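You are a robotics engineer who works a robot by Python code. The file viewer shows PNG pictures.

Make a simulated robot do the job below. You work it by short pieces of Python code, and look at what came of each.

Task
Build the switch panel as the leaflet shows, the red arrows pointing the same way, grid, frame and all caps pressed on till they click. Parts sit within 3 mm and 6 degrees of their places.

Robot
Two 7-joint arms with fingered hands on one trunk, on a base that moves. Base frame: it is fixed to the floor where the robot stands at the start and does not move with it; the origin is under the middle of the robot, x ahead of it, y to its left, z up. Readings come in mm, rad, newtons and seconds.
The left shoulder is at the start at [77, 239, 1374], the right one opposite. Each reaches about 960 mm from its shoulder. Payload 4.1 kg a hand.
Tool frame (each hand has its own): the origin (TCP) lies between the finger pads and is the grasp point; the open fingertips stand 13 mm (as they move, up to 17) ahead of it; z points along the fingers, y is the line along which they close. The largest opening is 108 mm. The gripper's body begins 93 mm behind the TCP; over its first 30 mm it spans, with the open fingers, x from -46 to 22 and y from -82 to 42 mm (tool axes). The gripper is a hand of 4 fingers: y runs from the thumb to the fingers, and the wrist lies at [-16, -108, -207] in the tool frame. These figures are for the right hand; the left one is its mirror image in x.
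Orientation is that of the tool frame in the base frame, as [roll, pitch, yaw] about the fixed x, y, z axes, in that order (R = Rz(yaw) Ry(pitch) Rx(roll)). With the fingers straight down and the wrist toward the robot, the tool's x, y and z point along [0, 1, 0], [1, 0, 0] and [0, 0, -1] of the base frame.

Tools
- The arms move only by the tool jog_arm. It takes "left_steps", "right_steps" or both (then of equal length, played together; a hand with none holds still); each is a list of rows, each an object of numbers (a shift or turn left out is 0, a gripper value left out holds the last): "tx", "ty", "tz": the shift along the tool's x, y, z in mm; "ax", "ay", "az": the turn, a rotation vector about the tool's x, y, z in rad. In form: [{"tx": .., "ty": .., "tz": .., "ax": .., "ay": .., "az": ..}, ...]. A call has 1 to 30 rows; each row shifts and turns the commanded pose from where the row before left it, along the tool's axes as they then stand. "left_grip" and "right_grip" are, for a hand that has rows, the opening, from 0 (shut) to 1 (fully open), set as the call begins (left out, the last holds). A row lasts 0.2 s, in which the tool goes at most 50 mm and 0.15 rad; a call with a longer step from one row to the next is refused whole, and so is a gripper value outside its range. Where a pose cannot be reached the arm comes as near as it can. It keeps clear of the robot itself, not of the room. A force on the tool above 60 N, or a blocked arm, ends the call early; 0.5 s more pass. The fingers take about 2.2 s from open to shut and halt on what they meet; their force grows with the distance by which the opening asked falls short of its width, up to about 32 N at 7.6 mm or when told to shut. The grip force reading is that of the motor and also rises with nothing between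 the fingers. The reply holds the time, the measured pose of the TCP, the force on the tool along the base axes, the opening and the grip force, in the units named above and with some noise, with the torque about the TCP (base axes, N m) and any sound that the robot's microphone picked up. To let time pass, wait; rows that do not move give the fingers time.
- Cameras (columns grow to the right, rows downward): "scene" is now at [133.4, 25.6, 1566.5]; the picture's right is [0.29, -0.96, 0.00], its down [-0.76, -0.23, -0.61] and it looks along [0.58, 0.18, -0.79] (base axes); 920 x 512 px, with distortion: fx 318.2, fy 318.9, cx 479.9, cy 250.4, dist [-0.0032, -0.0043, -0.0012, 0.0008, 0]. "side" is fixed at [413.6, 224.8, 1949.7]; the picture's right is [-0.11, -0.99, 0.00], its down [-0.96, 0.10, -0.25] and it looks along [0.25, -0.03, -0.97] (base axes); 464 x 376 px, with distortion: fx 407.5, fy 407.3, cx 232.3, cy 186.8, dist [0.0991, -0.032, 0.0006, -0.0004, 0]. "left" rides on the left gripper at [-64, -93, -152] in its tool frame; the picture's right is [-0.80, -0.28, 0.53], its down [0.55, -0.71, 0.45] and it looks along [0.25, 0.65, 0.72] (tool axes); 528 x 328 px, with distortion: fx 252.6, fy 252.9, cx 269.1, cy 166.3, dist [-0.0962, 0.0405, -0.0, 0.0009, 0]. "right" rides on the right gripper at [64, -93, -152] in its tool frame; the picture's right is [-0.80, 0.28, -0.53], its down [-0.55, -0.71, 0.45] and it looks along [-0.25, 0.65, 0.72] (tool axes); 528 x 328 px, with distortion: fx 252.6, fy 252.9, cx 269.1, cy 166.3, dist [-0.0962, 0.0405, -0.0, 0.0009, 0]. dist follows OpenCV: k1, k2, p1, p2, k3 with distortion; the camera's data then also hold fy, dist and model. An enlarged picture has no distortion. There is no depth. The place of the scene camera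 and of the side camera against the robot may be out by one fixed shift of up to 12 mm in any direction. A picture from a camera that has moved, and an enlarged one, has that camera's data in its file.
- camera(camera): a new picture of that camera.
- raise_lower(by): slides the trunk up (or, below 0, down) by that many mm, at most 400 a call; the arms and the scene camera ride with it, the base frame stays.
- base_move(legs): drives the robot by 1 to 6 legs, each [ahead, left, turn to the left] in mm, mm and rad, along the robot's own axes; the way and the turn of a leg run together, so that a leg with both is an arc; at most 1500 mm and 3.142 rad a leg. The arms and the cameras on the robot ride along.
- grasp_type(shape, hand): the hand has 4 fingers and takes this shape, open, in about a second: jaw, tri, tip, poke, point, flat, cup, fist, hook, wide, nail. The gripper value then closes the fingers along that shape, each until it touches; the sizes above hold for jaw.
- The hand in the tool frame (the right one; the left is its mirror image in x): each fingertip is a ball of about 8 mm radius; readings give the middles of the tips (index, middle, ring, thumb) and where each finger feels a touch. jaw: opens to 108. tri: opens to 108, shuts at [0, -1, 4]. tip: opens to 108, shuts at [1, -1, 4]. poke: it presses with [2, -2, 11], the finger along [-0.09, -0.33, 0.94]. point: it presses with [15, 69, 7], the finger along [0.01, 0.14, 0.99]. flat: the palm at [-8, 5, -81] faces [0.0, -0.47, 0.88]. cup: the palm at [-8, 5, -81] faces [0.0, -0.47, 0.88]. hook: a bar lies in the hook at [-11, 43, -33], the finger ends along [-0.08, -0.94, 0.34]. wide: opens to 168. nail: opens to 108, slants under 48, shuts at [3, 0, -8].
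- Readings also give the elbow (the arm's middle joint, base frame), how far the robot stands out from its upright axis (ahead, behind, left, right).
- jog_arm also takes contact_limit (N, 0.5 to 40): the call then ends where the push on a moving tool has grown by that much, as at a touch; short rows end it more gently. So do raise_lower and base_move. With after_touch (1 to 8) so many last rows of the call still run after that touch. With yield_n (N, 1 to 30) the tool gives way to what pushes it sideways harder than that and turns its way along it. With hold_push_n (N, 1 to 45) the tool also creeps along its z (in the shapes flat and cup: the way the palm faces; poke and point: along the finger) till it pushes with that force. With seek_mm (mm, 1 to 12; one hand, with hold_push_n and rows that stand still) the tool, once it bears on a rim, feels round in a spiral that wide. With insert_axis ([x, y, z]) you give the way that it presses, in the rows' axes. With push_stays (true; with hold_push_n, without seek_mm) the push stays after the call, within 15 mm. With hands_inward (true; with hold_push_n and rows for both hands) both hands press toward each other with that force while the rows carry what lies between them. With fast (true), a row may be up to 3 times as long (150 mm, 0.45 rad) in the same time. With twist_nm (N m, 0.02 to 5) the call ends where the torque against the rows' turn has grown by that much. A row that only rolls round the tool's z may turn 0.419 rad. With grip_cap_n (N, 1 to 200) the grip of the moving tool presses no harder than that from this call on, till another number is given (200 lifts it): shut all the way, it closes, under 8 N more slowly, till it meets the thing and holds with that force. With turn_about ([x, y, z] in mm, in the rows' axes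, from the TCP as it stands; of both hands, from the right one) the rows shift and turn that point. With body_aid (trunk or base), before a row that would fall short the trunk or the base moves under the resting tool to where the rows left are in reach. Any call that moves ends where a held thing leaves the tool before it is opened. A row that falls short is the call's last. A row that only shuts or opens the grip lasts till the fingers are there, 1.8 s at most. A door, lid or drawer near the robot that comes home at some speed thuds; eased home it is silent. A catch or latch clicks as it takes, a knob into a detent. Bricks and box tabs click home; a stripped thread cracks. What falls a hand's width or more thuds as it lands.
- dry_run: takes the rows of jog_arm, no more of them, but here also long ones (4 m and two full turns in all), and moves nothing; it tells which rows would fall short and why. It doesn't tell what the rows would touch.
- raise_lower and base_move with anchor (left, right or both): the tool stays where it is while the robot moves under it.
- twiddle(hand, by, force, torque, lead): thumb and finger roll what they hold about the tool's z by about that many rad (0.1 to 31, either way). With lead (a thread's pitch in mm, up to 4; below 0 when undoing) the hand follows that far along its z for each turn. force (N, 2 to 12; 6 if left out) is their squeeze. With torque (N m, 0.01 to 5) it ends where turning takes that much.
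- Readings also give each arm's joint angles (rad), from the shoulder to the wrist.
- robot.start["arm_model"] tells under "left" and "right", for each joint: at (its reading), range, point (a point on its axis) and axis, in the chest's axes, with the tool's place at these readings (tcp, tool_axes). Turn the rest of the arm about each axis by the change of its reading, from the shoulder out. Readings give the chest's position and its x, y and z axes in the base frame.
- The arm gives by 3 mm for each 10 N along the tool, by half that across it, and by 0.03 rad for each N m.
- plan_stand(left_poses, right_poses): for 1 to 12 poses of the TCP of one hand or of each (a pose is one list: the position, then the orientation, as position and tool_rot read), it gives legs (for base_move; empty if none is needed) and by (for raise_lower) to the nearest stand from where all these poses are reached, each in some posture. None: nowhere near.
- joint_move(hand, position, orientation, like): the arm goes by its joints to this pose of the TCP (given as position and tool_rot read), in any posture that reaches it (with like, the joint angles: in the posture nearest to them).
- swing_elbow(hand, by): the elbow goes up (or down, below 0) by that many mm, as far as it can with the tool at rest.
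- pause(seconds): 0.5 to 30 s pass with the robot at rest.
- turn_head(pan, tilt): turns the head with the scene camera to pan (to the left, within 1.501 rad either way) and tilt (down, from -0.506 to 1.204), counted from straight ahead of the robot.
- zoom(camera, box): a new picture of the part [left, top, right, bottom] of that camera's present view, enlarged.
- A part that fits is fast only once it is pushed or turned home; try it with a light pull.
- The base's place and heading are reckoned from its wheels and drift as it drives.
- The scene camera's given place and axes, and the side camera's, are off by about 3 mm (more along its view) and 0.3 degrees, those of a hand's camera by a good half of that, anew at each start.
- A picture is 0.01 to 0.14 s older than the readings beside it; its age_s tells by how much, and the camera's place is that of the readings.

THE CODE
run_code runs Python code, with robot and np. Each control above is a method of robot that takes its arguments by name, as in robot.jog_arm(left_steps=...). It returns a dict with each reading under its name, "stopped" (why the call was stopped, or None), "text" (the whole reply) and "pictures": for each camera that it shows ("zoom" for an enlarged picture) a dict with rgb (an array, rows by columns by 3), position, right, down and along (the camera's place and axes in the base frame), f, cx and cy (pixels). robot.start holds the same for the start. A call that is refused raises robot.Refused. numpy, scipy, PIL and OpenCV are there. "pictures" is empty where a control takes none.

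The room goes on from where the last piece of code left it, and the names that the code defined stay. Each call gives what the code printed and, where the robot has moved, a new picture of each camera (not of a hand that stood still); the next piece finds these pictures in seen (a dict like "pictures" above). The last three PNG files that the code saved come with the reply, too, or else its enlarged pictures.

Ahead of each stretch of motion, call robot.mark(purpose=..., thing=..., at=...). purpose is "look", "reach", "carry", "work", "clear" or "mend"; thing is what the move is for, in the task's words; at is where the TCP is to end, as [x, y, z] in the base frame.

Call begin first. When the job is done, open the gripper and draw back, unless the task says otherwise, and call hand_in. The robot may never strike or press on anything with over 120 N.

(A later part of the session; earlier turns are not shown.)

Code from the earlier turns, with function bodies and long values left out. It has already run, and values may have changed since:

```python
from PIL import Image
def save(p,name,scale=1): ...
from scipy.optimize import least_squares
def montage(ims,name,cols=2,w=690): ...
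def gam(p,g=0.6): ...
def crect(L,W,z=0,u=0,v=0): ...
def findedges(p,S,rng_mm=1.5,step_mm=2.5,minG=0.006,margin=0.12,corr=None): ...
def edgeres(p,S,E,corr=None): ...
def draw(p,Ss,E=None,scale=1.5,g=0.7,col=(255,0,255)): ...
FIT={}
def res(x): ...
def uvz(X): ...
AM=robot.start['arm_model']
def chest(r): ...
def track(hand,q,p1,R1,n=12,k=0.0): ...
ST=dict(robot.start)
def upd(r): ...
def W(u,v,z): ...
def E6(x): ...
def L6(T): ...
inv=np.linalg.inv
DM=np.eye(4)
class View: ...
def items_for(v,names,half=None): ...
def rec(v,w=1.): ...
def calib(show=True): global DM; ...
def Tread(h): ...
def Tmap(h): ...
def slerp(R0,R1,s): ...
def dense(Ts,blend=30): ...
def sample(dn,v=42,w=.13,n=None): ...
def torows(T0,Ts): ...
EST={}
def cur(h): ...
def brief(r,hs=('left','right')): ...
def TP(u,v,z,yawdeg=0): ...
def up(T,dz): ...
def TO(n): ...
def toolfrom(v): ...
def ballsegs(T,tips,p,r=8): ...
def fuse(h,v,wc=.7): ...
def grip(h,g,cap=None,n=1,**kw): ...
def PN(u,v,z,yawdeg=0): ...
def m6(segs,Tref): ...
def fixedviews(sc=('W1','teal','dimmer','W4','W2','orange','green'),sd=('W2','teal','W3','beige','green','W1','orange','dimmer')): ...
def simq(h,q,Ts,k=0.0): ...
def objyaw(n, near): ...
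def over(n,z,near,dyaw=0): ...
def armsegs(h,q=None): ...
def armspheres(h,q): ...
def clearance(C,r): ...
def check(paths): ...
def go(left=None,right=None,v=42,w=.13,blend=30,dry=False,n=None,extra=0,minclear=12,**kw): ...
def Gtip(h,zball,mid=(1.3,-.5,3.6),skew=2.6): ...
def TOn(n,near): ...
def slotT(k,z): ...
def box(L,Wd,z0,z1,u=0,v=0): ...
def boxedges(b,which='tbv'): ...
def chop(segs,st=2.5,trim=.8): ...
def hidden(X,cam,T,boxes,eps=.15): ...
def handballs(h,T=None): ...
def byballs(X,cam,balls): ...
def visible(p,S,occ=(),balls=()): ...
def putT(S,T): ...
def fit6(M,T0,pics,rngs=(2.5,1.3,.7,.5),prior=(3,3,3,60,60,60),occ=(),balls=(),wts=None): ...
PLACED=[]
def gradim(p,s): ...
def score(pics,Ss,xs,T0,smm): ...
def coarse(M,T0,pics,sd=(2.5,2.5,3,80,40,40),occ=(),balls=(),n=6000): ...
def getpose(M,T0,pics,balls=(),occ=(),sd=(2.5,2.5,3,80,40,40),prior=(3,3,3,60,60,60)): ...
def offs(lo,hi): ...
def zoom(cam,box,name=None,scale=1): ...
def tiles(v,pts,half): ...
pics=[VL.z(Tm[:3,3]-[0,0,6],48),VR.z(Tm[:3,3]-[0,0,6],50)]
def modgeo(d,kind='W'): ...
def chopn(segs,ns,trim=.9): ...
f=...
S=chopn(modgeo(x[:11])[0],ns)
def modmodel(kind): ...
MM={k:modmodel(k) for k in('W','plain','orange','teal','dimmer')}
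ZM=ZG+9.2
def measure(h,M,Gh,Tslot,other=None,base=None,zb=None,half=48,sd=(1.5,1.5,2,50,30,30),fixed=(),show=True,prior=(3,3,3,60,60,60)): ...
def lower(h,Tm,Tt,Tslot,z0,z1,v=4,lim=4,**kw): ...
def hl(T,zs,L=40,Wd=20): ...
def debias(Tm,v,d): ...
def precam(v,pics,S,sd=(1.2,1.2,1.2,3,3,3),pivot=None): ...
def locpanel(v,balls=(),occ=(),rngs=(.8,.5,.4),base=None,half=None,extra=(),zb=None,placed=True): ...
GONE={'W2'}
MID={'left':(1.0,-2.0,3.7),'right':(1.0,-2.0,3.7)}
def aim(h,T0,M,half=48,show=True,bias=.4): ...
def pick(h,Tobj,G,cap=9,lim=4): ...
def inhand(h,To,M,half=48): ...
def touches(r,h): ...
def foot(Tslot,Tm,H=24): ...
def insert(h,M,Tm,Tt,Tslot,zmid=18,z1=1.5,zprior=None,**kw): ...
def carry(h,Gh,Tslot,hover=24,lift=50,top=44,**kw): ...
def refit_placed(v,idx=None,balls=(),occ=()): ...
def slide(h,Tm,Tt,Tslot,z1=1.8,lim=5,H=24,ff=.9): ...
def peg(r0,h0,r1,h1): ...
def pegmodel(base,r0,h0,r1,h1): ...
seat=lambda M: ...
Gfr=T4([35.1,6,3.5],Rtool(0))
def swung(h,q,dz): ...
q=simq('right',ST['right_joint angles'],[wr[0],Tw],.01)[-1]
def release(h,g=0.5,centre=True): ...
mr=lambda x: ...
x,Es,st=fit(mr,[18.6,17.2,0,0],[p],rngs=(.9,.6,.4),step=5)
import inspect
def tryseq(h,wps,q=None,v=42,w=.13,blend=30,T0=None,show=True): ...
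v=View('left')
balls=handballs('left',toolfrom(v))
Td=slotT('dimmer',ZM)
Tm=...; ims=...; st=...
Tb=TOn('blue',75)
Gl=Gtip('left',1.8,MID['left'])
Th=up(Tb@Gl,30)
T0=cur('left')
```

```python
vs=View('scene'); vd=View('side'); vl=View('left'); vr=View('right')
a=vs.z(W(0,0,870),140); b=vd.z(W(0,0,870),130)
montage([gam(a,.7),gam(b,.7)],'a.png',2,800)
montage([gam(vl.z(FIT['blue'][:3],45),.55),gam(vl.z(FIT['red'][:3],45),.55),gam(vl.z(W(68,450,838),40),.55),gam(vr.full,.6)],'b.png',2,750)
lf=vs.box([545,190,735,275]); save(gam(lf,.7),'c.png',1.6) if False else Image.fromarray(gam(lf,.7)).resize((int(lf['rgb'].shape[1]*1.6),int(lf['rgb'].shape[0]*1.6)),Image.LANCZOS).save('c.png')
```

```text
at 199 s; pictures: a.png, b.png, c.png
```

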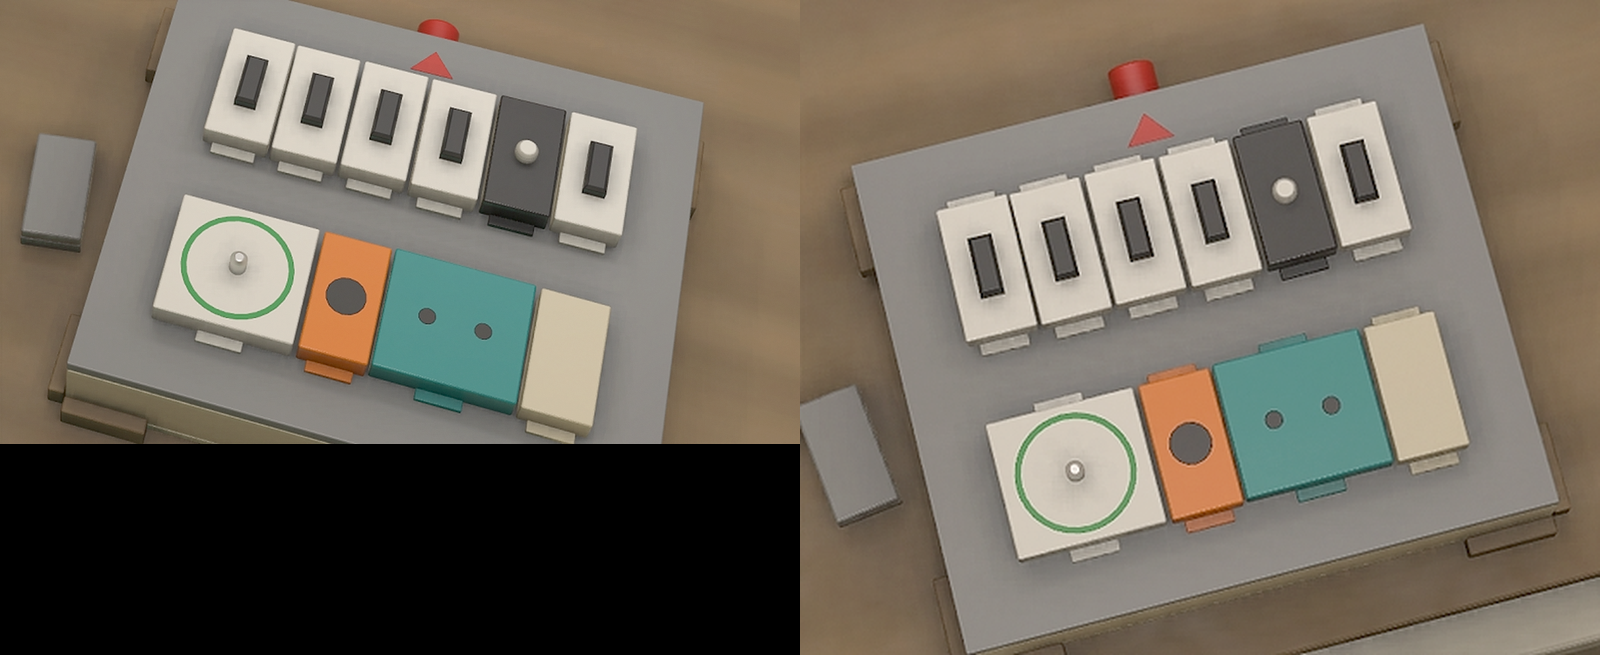

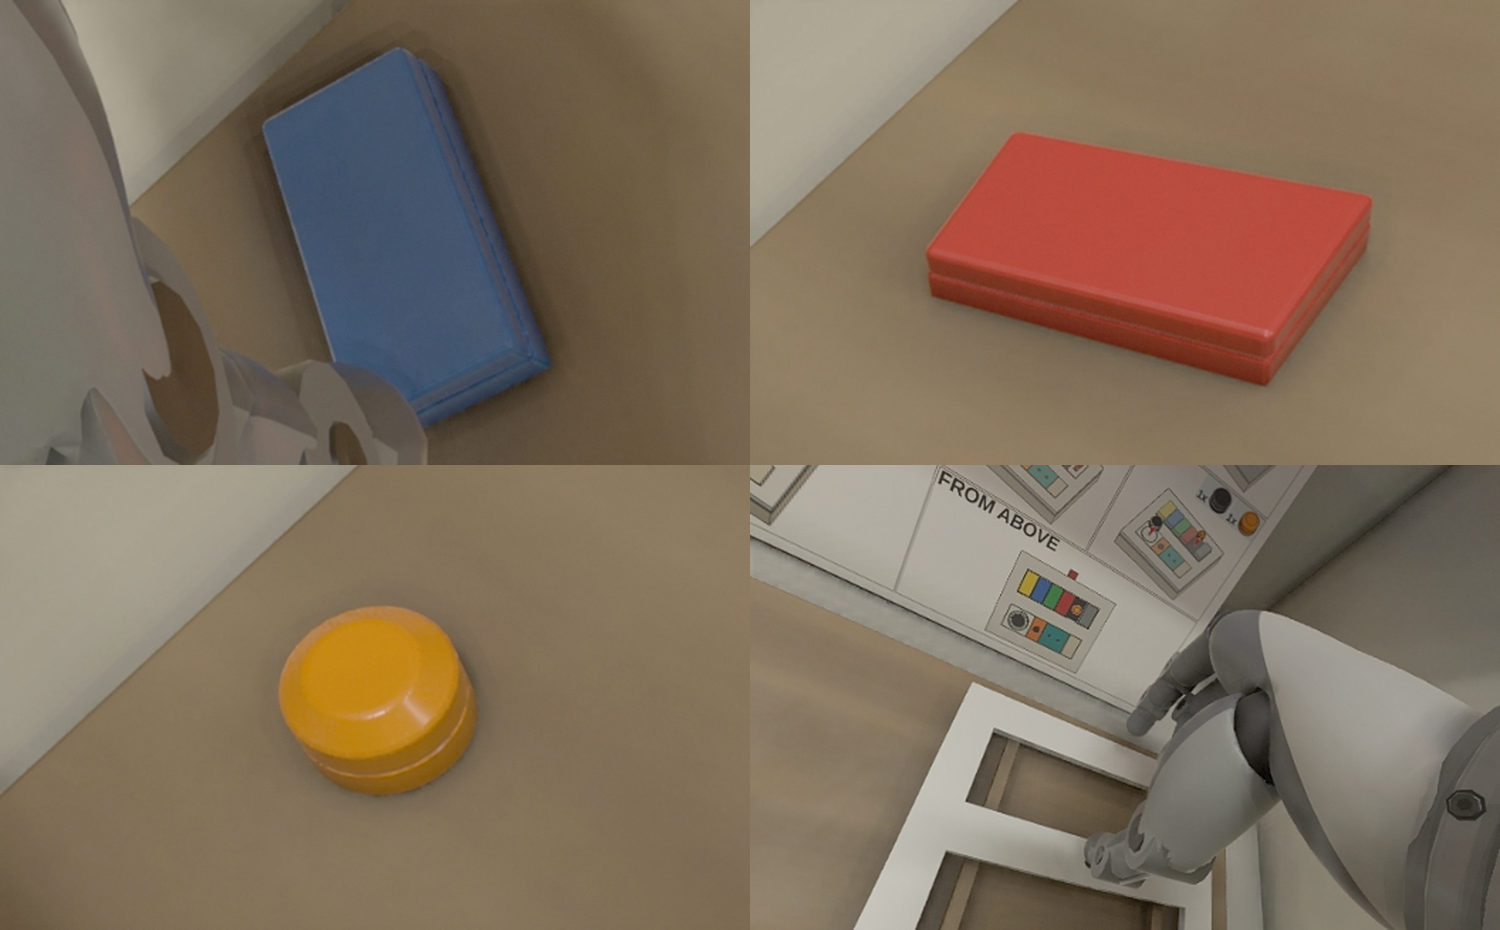

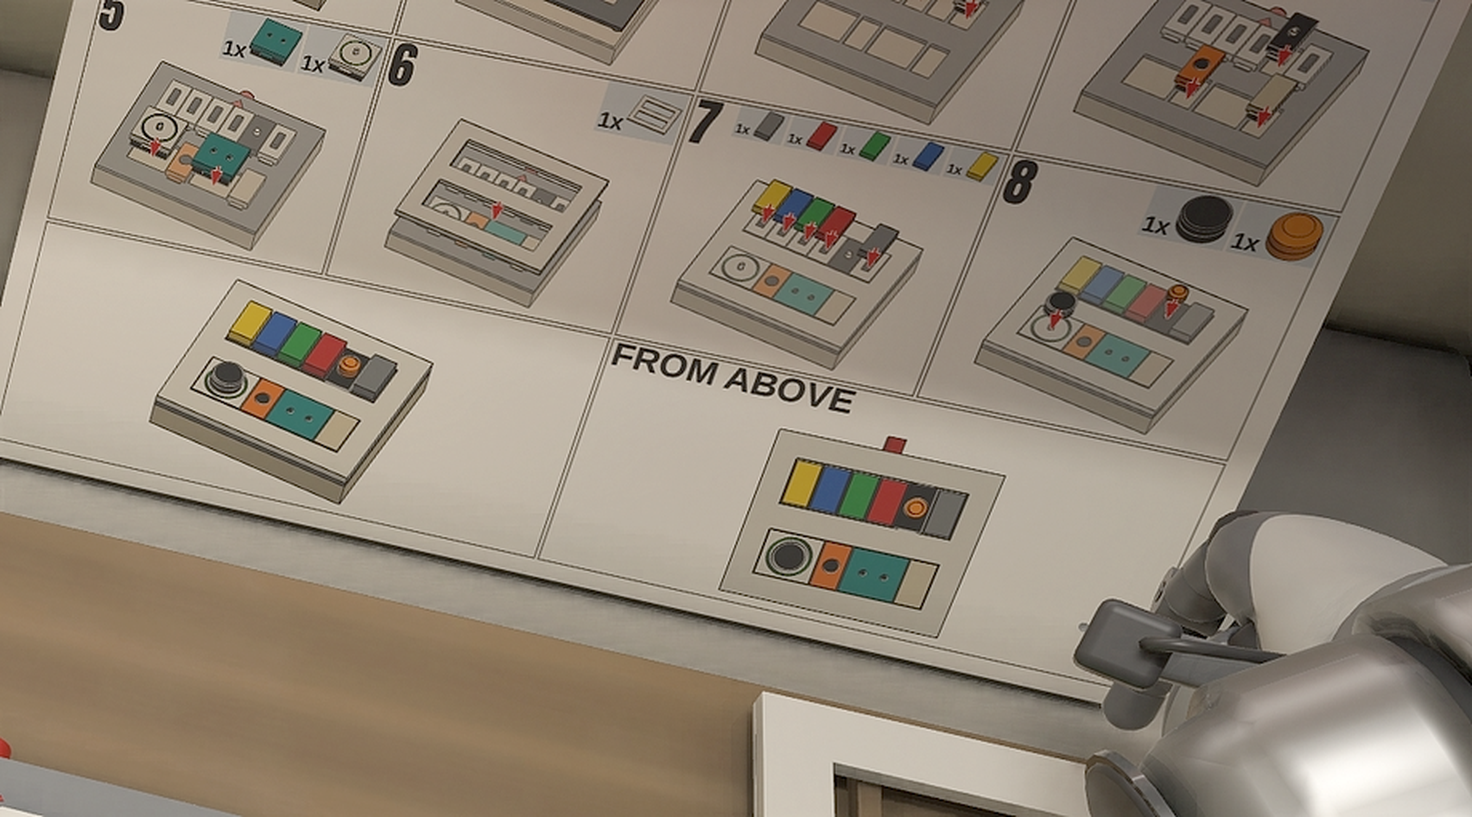

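```python
Tf=TO('frame'); print(uvz(Tf[:3,3]),FIT['frame'])
def FW(u,v,z=0): return (Tf@[u,v,z,1])[:3]
ims=[gam(vr.z(FW(60,75),45),.6),gam(vr.z(FW(0,75),45),.6),gam(vr.z(FW(-10,0),45),.6),gam(vr.z(FW(-10,-70),45),.6)]
montage(ims,'a.png',2,750)
montage([gam(vs.z(FW(-60,70),70),.7),gam(vd.z(FW(-60,70),70),.7),gam(vs.z(FW(-70,-40),70),.7),gam(vd.z(FW(-70,-60),70),.7)],'b.png',2,750)
print(Gfr if 'Gfr' in globals() else None)
```

```text
[ 114.63 -349.93  847.4 ] [ 797.95 -115.14  847.4     0.15  165.71  195.67   35.99   46.64  150.52]
[[ 0.   1.   0.  35.1]
 [ 1.   0.   0.   6. ]
 [ 0.   0.  -1.   3.5]
 [ 0.   0.   0.   1. ]]
at 199 s; pictures: a.png, b.png
```

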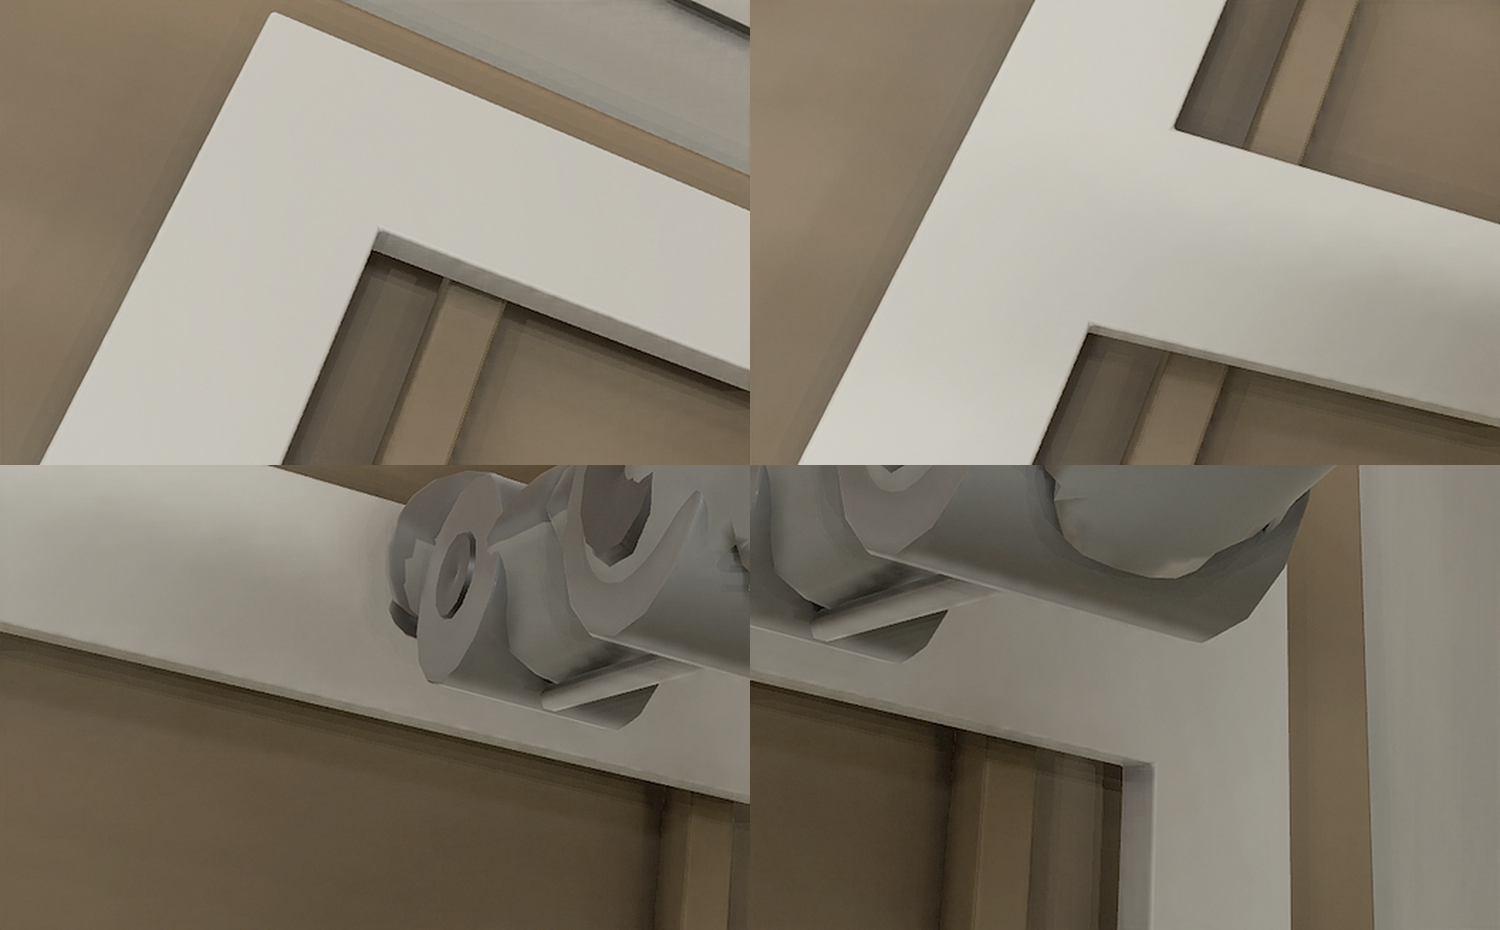

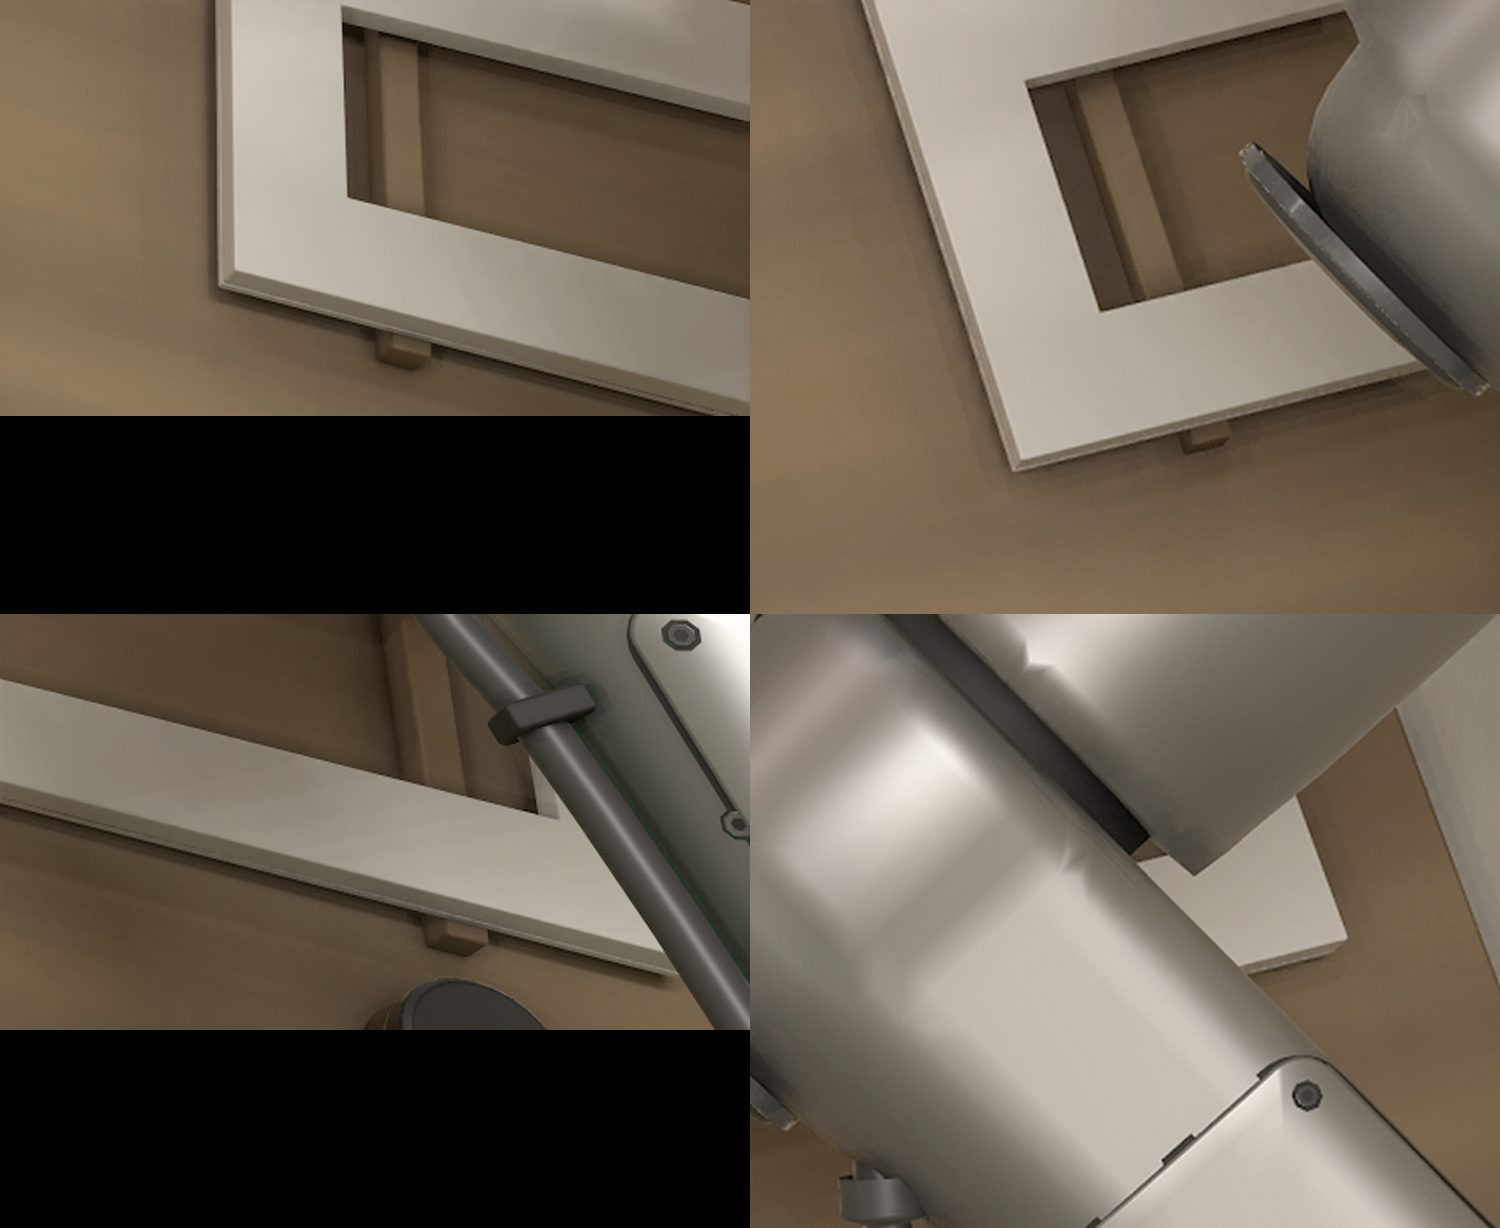

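```python
def framegeo(d):
    L,Wd,ru,wl,ww,tp,ts=d
    s=crect(L,Wd,0)+crect(wl,ww,0,ru)+crect(wl,ww,0,-ru)+crect(wl,ww,-tp,ru)+crect(wl,ww,-tp,-ru)+crect(L,Wd,-ts)
    B=[box(L/2-ru-wl/2,Wd,-tp,0,s_*(L/2+ru+wl/2)/2) for s_ in(1,-1)]+[box(2*ru-wl,Wd,-tp,0)]+[box(L,(Wd-ww)/2,-tp,0,0,s_*(Wd+ww)/4) for s_ in(1,-1)]
    B+=[box(2,Wd,-ts,-tp+1,s_*(L/2-1)) for s_ in(1,-1)]+[box(L,2,-ts,-tp+1,0,s_*(Wd/2-1)) for s_ in(1,-1)]
    return s,B
d0=np.array([165.7,195.7,36,46.6,150.5,7,9.4])
s0,B0=framegeo(d0); ns=[int(np.linalg.norm(np.array(b)-np.array(a))/4) for a,b in s0]
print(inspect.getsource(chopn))
MF=dict(S=chopn(s0,ns),B=B0)
# locate right camera on the frame's top edges, then fit thicknesses
pr=[vr.z(FW(*x),55) for x in ((55,70),(-5,70),(-10,0),(-10,-70),(55,10))]
pf=[vs.z(FW(-40,60),75),vs.z(FW(50,70),75),vs.z(FW(-60,-40),75),vd.z(FW(-40,60),75),vd.z(FW(50,70),75),vd.z(FW(-70,-80),75)]
balls=handballs('right',toolfrom(vr))
C,rr=armspheres('right',np.array(ST['right_joint angles'])); armb=[(W(*c),r_+6) for c,r_ in zip(C,rr)]
top=MF['S'][MF['S'][:,:,2].min(1)>-.1]; St=putT(top,Tf); St=St[visible(vr.full,St,[],balls)]
T0=vr.T(); print(vr.locate([(p,St) for p in pr],rngs=(3,1.5,.7),step=9))
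x=np.concatenate([np.zeros(6),d0,np.zeros(6)]); Tc=vr.T()
for rg in (1.5,.8,.5):
    def geo(x): s,B=framegeo(x[6:13]); return putT(chopn(s,ns),Tf@E6(x[:6])),B
    S,B=geo(x); vr.sh['T']=Tc@E6(x[13:]); pics=pr+pf
    vis=[visible(p,S,[(Tf@E6(x[:6]),B)],balls if p['cam']=='right' else armb) for p in pics]; Es=[findedges(p,S[m],rg,9) for p,m in zip(pics,vis)]
    def f(x):
        S,B=geo(x); vr.sh['T']=Tc@E6(x[13:]); return np.concatenate([edgeres(p,S[m],E) for p,m,E in zip(pics,vis,Es) if len(E)]+[x[:6]/[3,3,3,1,1,10]*.2,(x[6:13]-d0)*.1,x[13:]/4*.2])
    x=least_squares(f,x,loss='cauchy',f_scale=.15,x_scale='jac').x
print(x.round(2),np.median(np.abs(f(x)))); S,B=geo(x)
montage([draw(p,S[m],E,scale=1.5) for p,m,E in list(zip(pics,vis,Es))[0:1]+list(zip(pics,vis,Es))[3:4]+list(zip(pics,vis,Es))[5:6]+list(zip(pics,vis,Es))[8:9]],'a.png',2,750)
print('cam-reading',L6(inv(Tmap('right'))@toolfrom(vr)))
xF=x.copy()
q=np.array(ST['right_joint angles'])
for dz in (0,-20,-35,-50):
    qq=q if dz==0 else swung('right',q,dz)[0]
    print(dz,end=' '); qq=tryseq('right',[up(Tf@Gfr,28),Tf@Gfr],qq); Tp=PN(0,0,890)@Gfr
    tryseq('right',[up(Tf@Gfr,60),up(Tp,15),Tp],qq,T0=Tf@Gfr)
```

```text
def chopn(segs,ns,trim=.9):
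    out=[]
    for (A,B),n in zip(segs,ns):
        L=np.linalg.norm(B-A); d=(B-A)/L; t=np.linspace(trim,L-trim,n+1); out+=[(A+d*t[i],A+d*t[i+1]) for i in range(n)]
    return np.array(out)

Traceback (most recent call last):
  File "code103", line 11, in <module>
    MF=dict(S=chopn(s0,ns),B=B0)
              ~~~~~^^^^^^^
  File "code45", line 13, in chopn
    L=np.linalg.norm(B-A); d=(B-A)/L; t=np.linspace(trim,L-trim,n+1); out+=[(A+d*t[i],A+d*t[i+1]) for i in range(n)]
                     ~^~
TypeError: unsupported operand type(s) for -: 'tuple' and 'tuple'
at 199 s; pictures: none, as the robot has not moved
```

```python
def framegeo(d):
    L,Wd,ru,wl,ww,tp,ts=d
    s=crect(L,Wd,0)+crect(wl,ww,0,ru)+crect(wl,ww,0,-ru)+crect(wl,ww,-tp,ru)+crect(wl,ww,-tp,-ru)+crect(L,Wd,-ts)
    B=[box(L/2-ru-wl/2,Wd,-tp,0,s_*(L/2+ru+wl/2)/2) for s_ in(1,-1)]+[box(2*ru-wl,Wd,-tp,0)]+[box(L,(Wd-ww)/2,-tp,0,0,s_*(Wd+ww)/4) for s_ in(1,-1)]
    B+=[box(2,Wd,-ts,-tp+1,s_*(L/2-1)) for s_ in(1,-1)]+[box(L,2,-ts,-tp+1,0,s_*(Wd/2-1)) for s_ in(1,-1)]
    return np.array(s,float),B
s0,B0=framegeo(d0)
MF=dict(S=chopn(s0,ns),B=B0)
pr=[vr.z(FW(*x),55) for x in ((55,70),(-5,70),(-10,0),(-10,-70),(55,10))]
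pf=[vs.z(FW(-40,60),75),vs.z(FW(50,70),75),vs.z(FW(-60,-40),75),vd.z(FW(-40,60),75),vd.z(FW(50,70),75),vd.z(FW(-70,-80),75)]
balls=handballs('right',toolfrom(vr))
def armballs(h,m=6):
    C,rr=armspheres(h,np.array(ST[h+'_joint angles'])); return [(W(*c),r_+m) for c,r_ in zip(C,rr)]
armb=armballs('right')
top=MF['S'][MF['S'][:,:,2].min(1)>-.1]; St=putT(top,Tf); St=St[visible(vr.full,St,[],balls)]
T0=vr.T(); print(vr.locate([(p,St) for p in pr],rngs=(3,1.5,.7),step=9))
x=np.concatenate([np.zeros(6),d0,np.zeros(6)]); Tc=vr.T()
for rg in (1.5,.8,.5):
    def geo(x): s,B=framegeo(x[6:13]); return putT(chopn(s,ns),Tf@E6(x[:6])),B
    S,B=geo(x); vr.sh['T']=Tc@E6(x[13:]); pics=pr+pf
    vis=[visible(p,S,[(Tf@E6(x[:6]),B)],balls if p['cam']=='right' else armb) for p in pics]; Es=[findedges(p,S[m],rg,9) for p,m in zip(pics,vis)]
    def f(x):
        S,B=geo(x); vr.sh['T']=Tc@E6(x[13:]); return np.concatenate([edgeres(p,S[m],E) for p,m,E in zip(pics,vis,Es) if len(E)]+[x[:6]/[3,3,3,1,1,10]*.2,(x[6:13]-d0)*.1,x[13:]/4*.2])
    x=least_squares(f,x,loss='cauchy',f_scale=.15,x_scale='jac').x
print(x.round(2),np.median(np.abs(f(x)))); S,B=geo(x)
montage([draw(p,S[m],E,scale=1.5) for p,m,E in [list(zip(pics,vis,Es))[i] for i in (0,3,5,8)]],'a.png',2,750)
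print('cam-reading',L6(inv(Tmap('right'))@toolfrom(vr)))
xF=x.copy()
q=np.array(ST['right_joint angles'])
for dz in (0,-20,-35,-50):
    qq=q if dz==0 else swung('right',q,dz)[0]
    print(dz,end=' '); qq=tryseq('right',[up(Tf@Gfr,28),Tf@Gfr],qq); Tp=PN(0,0,890)@Gfr
    tryseq('right',[up(Tf@Gfr,60),up(Tp,15),Tp],qq,T0=Tf@Gfr)
```

```text
(array([ -0.84,  -2.08,   1.59, -10.04,   0.47,  -5.39]), 241, 0.08, 0.76)
[ -0.75   1.42   1.25  -4.84   6.47  -2.52 166.05 193.12  36.16  46.66 148.37   5.84   8.5   -1.54   3.53  -1.31  12.86   7.99   7.41] 0.06931289188889346
cam-reading [ 1.91 -0.26  1.81 -8.54 -4.26  2.69]
0 4 rows err 0.0 jm 0.86 {'rightwall': 16, 'leaflet0': 47, 'leaflet1': 53, 'leaflet2': 69} [ 0.35  0.59 -0.52  1.49  0.35 -0.96  0.58] elbow [-289. -436. 1077.]
12 rows err 0.0 jm 0.52 {'rightwall': 4, 'leaflet0': 57, 'leaflet1': 56, 'leaflet2': 69} [ 0.37  0.13 -0.91  1.7  -0.18 -1.46  1.03] elbow [-287. -258. 1022.]
-20 4 rows err 0.0 jm 0.82 {'rightwall': 47, 'leaflet0': 47, 'leaflet1': 53, 'leaflet2': 69} [ 0.32  0.49 -0.38  1.48  0.31 -1.01  0.45] elbow [-295. -406. 1057.]
12 rows err 0.0 jm 0.45 {'rightwall': 36, 'leaflet0': 57, 'leaflet1': 56, 'leaflet2': 69} [ 0.31  0.05 -0.83  1.68 -0.25 -1.44  0.92] elbow [-309. -233. 1013.]
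-35 4 rows err 0.0 jm 0.74 {'leaflet0': 47, 'leaflet1': 53, 'leaflet2': 69} [ 0.31  0.39 -0.24  1.47  0.26 -1.05  0.31] elbow [-297. -373. 1042.]
12 rows err 0.0 jm 0.37 {'rightwall': 71, 'leaflet0': 57, 'leaflet1': 56, 'leaflet2': 69} [ 0.26 -0.03 -0.74  1.67 -0.32 -1.42  0.82] elbow [-330. -206. 1008.]
-50 4 rows err 0.0 jm 0.49 {'leaflet0': 47, 'leaflet1': 53, 'leaflet2': 69} [ 0.33  0.16  0.05  1.44  0.14 -1.12  0.02] elbow [-290. -297. 1024.]
12 rows err 0.0 jm 0.17 {'leaflet0': 57, 'leaflet1': 56, 'leaflet2': 69} [ 0.16 -0.22 -0.56  1.63 -0.46 -1.33  0.59] elbow [-367. -143. 1010.]
at 199 s; pictures: a.png
```

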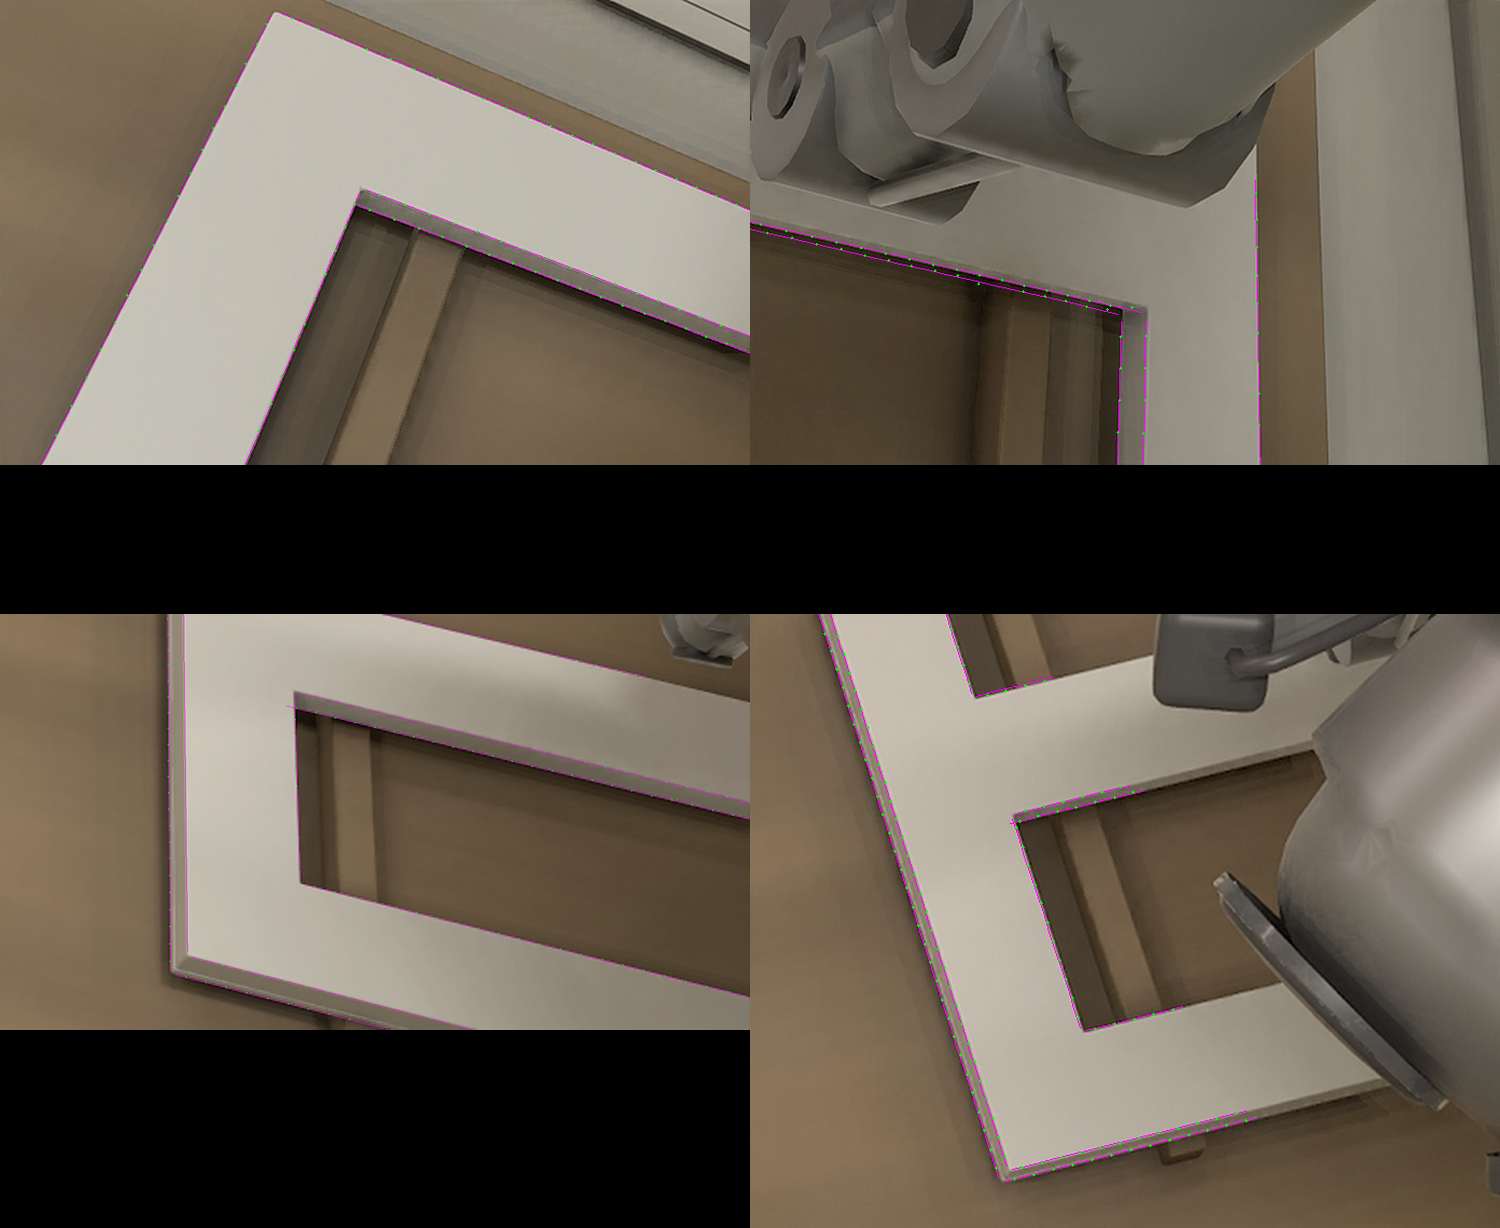

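```python
dF=np.array([166,196,36,46.6,150.6,5.9,8.5]); s0,B0=framegeo(dF); MF=dict(S=chopn(s0,ns),B=B0)
Tg=Tf@Gfr
robot.mark(purpose='reach',thing='frame',at=list((DM@Tg)[:3,3]))
r=upd(robot.swing_elbow(hand='right',by=-35)); brief(r,['right'])
r=upd(robot.grasp_type(shape='tri',hand='right')); brief(r,['right']); EST.pop('right',None)
r=go(right=[up(Tg,24),Tg],v=12,w=.06,blend=10,contact_limit=4)
vr=View('right'); save(gam(vr.full,.6),'a.png',2) if False else montage([gam(vr.full,.6),gam(vr.z(FW(-15,0),40),.6)],'a.png',2,800)
```

```text
right uvz [ 148.6 -339.7  899.1] yaw -11.1 tilt [0.   0.01] F [ 0.2 -0.1 -0.8] Tq [-0.04, 0.0, 0.04] w 62.6 gf 0.1 elbow [-297. -358. 1036.] 
   tips [[0.2, 37.7, 4.0], [-9.8, -3.8, -50.8], [-26.8, -6.7, -60.5], [-4.0, -38.8, 2.4]] q [0.309, 0.347, -0.202, 1.595, 0.11, -1.234, 0.506]
t 199.5 stopped None [] chest z 1373.2
right uvz [ 148.8 -339.8  899.1] yaw -11.2 tilt [0. 0.] F [0.5 0.5 0.8] Tq [-0.02, 0.03, 0.03] w 103.8 gf 0.1 elbow [-297. -358. 1040.] 
   tips [[9.4, 60.0, 4.0], [-10.0, 54.2, 5.8], [-26.8, -6.7, -60.5], [-7.0, -61.0, 1.3]] q [0.309, 0.347, -0.204, 1.593, 0.106, -1.234, 0.508]
t 200.4 stopped None [] chest z 1373.1
7 rows; clear {'-err': 0, 'rightwall': 72, 'leaflet0': 47, 'leaflet1': 53, 'leaflet2': 69} {'right': ([0.31, 0.42, -0.28, 1.47, 0.28, -1.03, 0.35], [-297.0, -382.0, 1047.0])} 
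right reading - plan (tool axes) [ 1.  -1.   0.9 -2.1 -5.1  0.7]
right uvz [ 148.7 -343.   850. ] yaw -0.1 tilt [ 0.   -0.01] F [ 0.6 -0.1 -0.7] Tq [0.0, -0.01, 0.03] w 105.7 gf 0.0 elbow [-304. -372. 1044.] 
   tips [[9.9, 60.2, 3.2], [-8.8, 62.1, 4.7], [-26.8, -6.7, -60.5], [-7.0, -61.0, 1.3]] q [0.295, 0.393, -0.246, 1.484, 0.253, -1.047, 0.325]
t 202.9 stopped None ["right joints allow a turn about the tool's z of: [2.269, -1.745]"] chest z 1373.2
at 203 s; pictures: scene, right, side, a.png
```

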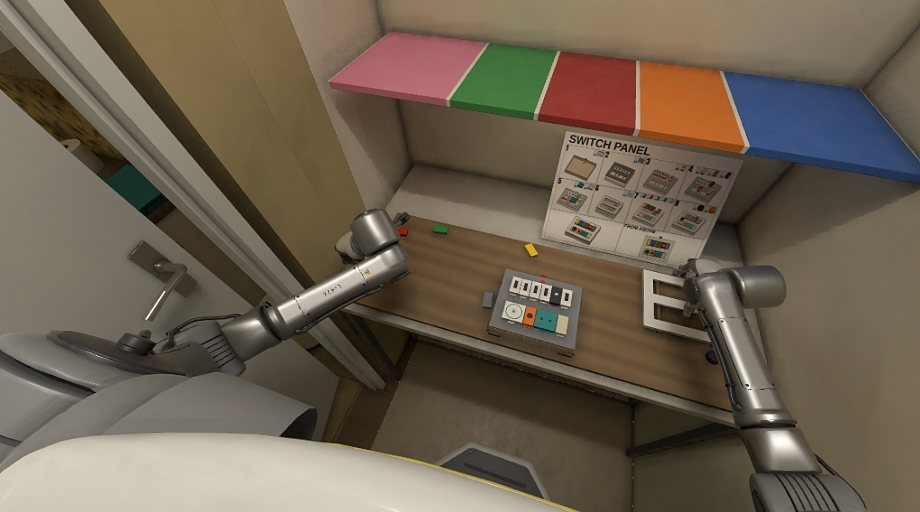

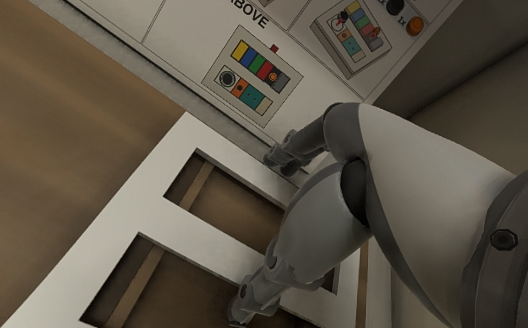

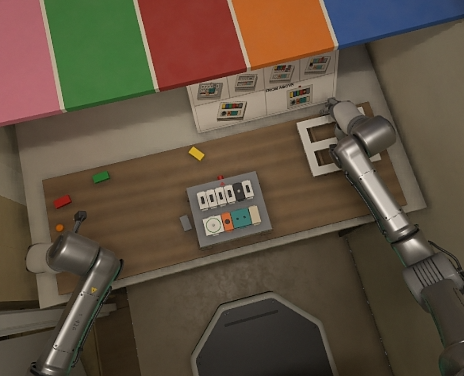

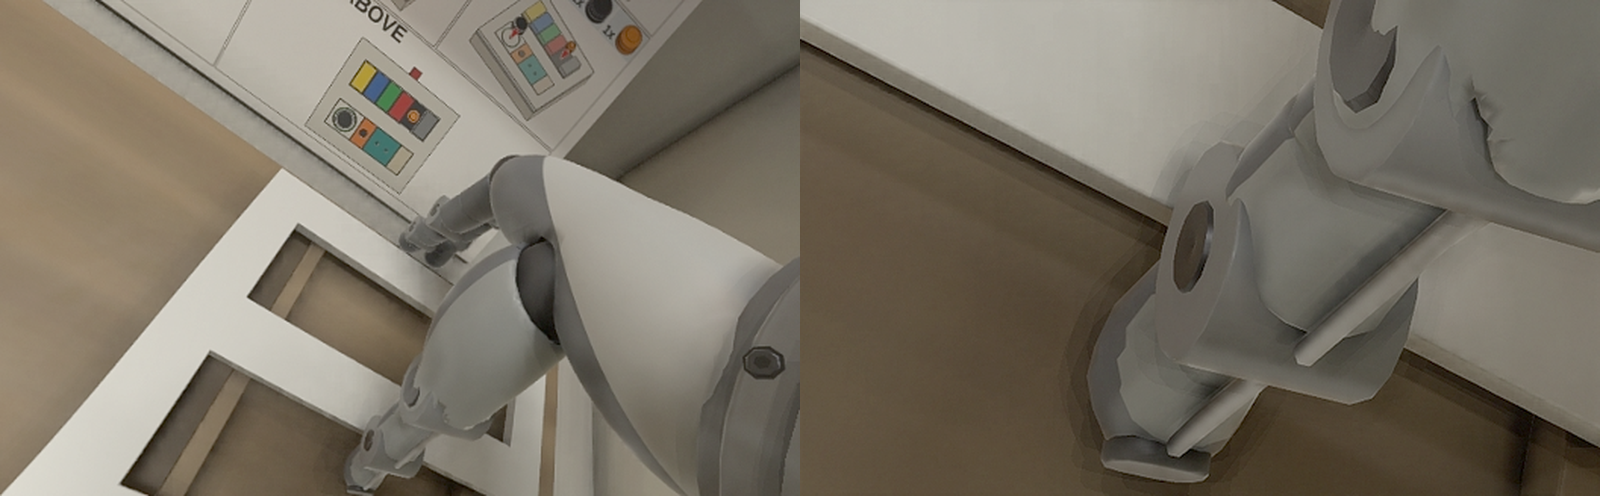

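```python
def triballs(h,T):
    tp=np.array(ST[h+'_fingertips']); L=handballs(h,T); t=tp[1]
    return L+[(T[:3,:3]@c+T[:3,3],r) for c,r in [(t,8.5),(t+[0,4,-14],10.5),(t+[0,6,-26],11)]]
def framepics(v,T,half=60):
    return tiles(v,[(T@[a,b,0,1])[:3] for a,b in ((55,70),(-5,70),(-60,70),(-10,5),(55,10),(30,-70),(-20,-60))],half)
def frame_in_hand(T0,show=True):
    v=View('right'); Tt=toolfrom(v); pics=framepics(v,T0)
    Tm,st,ims=getpose(MF,T0,pics,balls=triballs('right',Tt),sd=(2,2,2,10,10,8),prior=(3,3,3,30,30,30))
    print(st); 
    if show: montage(ims[:4],'a.png',2,750)
    return inv(Tm)@Tt,Tt,v
Gh,Tt,vr=frame_in_hand(Tf,False); print('tool in frame',Gh[:3,3],L6(inv(Gfr)@Gh))
assert abs(Gh[2,3]-3.5)<1.8 and abs(Gh[0,3]-35.1)<3
r=grip('right',0,16); print(touches(r,'right'))
Gh,Tt,vr=frame_in_hand(Tf); print('tool in frame',Gh[:3,3],L6(inv(Gfr)@Gh)); print('frame moved',L6(inv(Tf)@Tt@inv(Gh)))
```

```text
[('right', 106, 0.0), ('right', 125, 0.07), ('right', 56, 0.11), ('right', 67, 0.06), ('right', 6, 0.11)]
tool in frame [34.93  8.03  2.84] [ 2.03 -0.17  0.66 -1.57 -4.07  4.41]
right uvz [ 148.8 -343.   850.2] yaw -0.1 tilt [ 0.   -0.01] F [ 1.1  0.1 -0.5] Tq [-0.03, 0.04, 0.01] w 96.9 gf 11.5 elbow [-304. -372. 1044.] 
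   tips [[8.8, 54.8, 3.5], [-8.8, 49.6, 3.4], [-26.8, -6.7, -60.5], [-7.0, -61.0, 1.3]] q [0.293, 0.393, -0.246, 1.484, 0.253, -1.047, 0.325]
t 204.0 stopped None ['left_mean force: [-0.24, -0.15, -0.07]', 'right_mean force: [0.02, -0.08, -0.14]', 'right_touch: [-, [-9.0, 43.3, 4.4], -, [-6.5, -51.7, 1.6]]', "right joints allow a turn about the tool's z of: [2.269, -1.745]"] chest z 1373.1
[None, [-9.0, 43.3, 4.4], None, [-6.5, -51.7, 1.6]]
[('right', 102, 0.01), ('right', 128, 0.07), ('right', 57, 0.07), ('right', 67, 0.06), ('right', 5, 0.09)]
tool in frame [38.25  8.06  2.85] [ 2.06  3.15  0.65 -1.45 -3.42  7.28]
frame moved [-2.92 -0.99 -0.06 -2.33 -2.1   4.59]
at 204 s; pictures: scene, right, side, a.png
```

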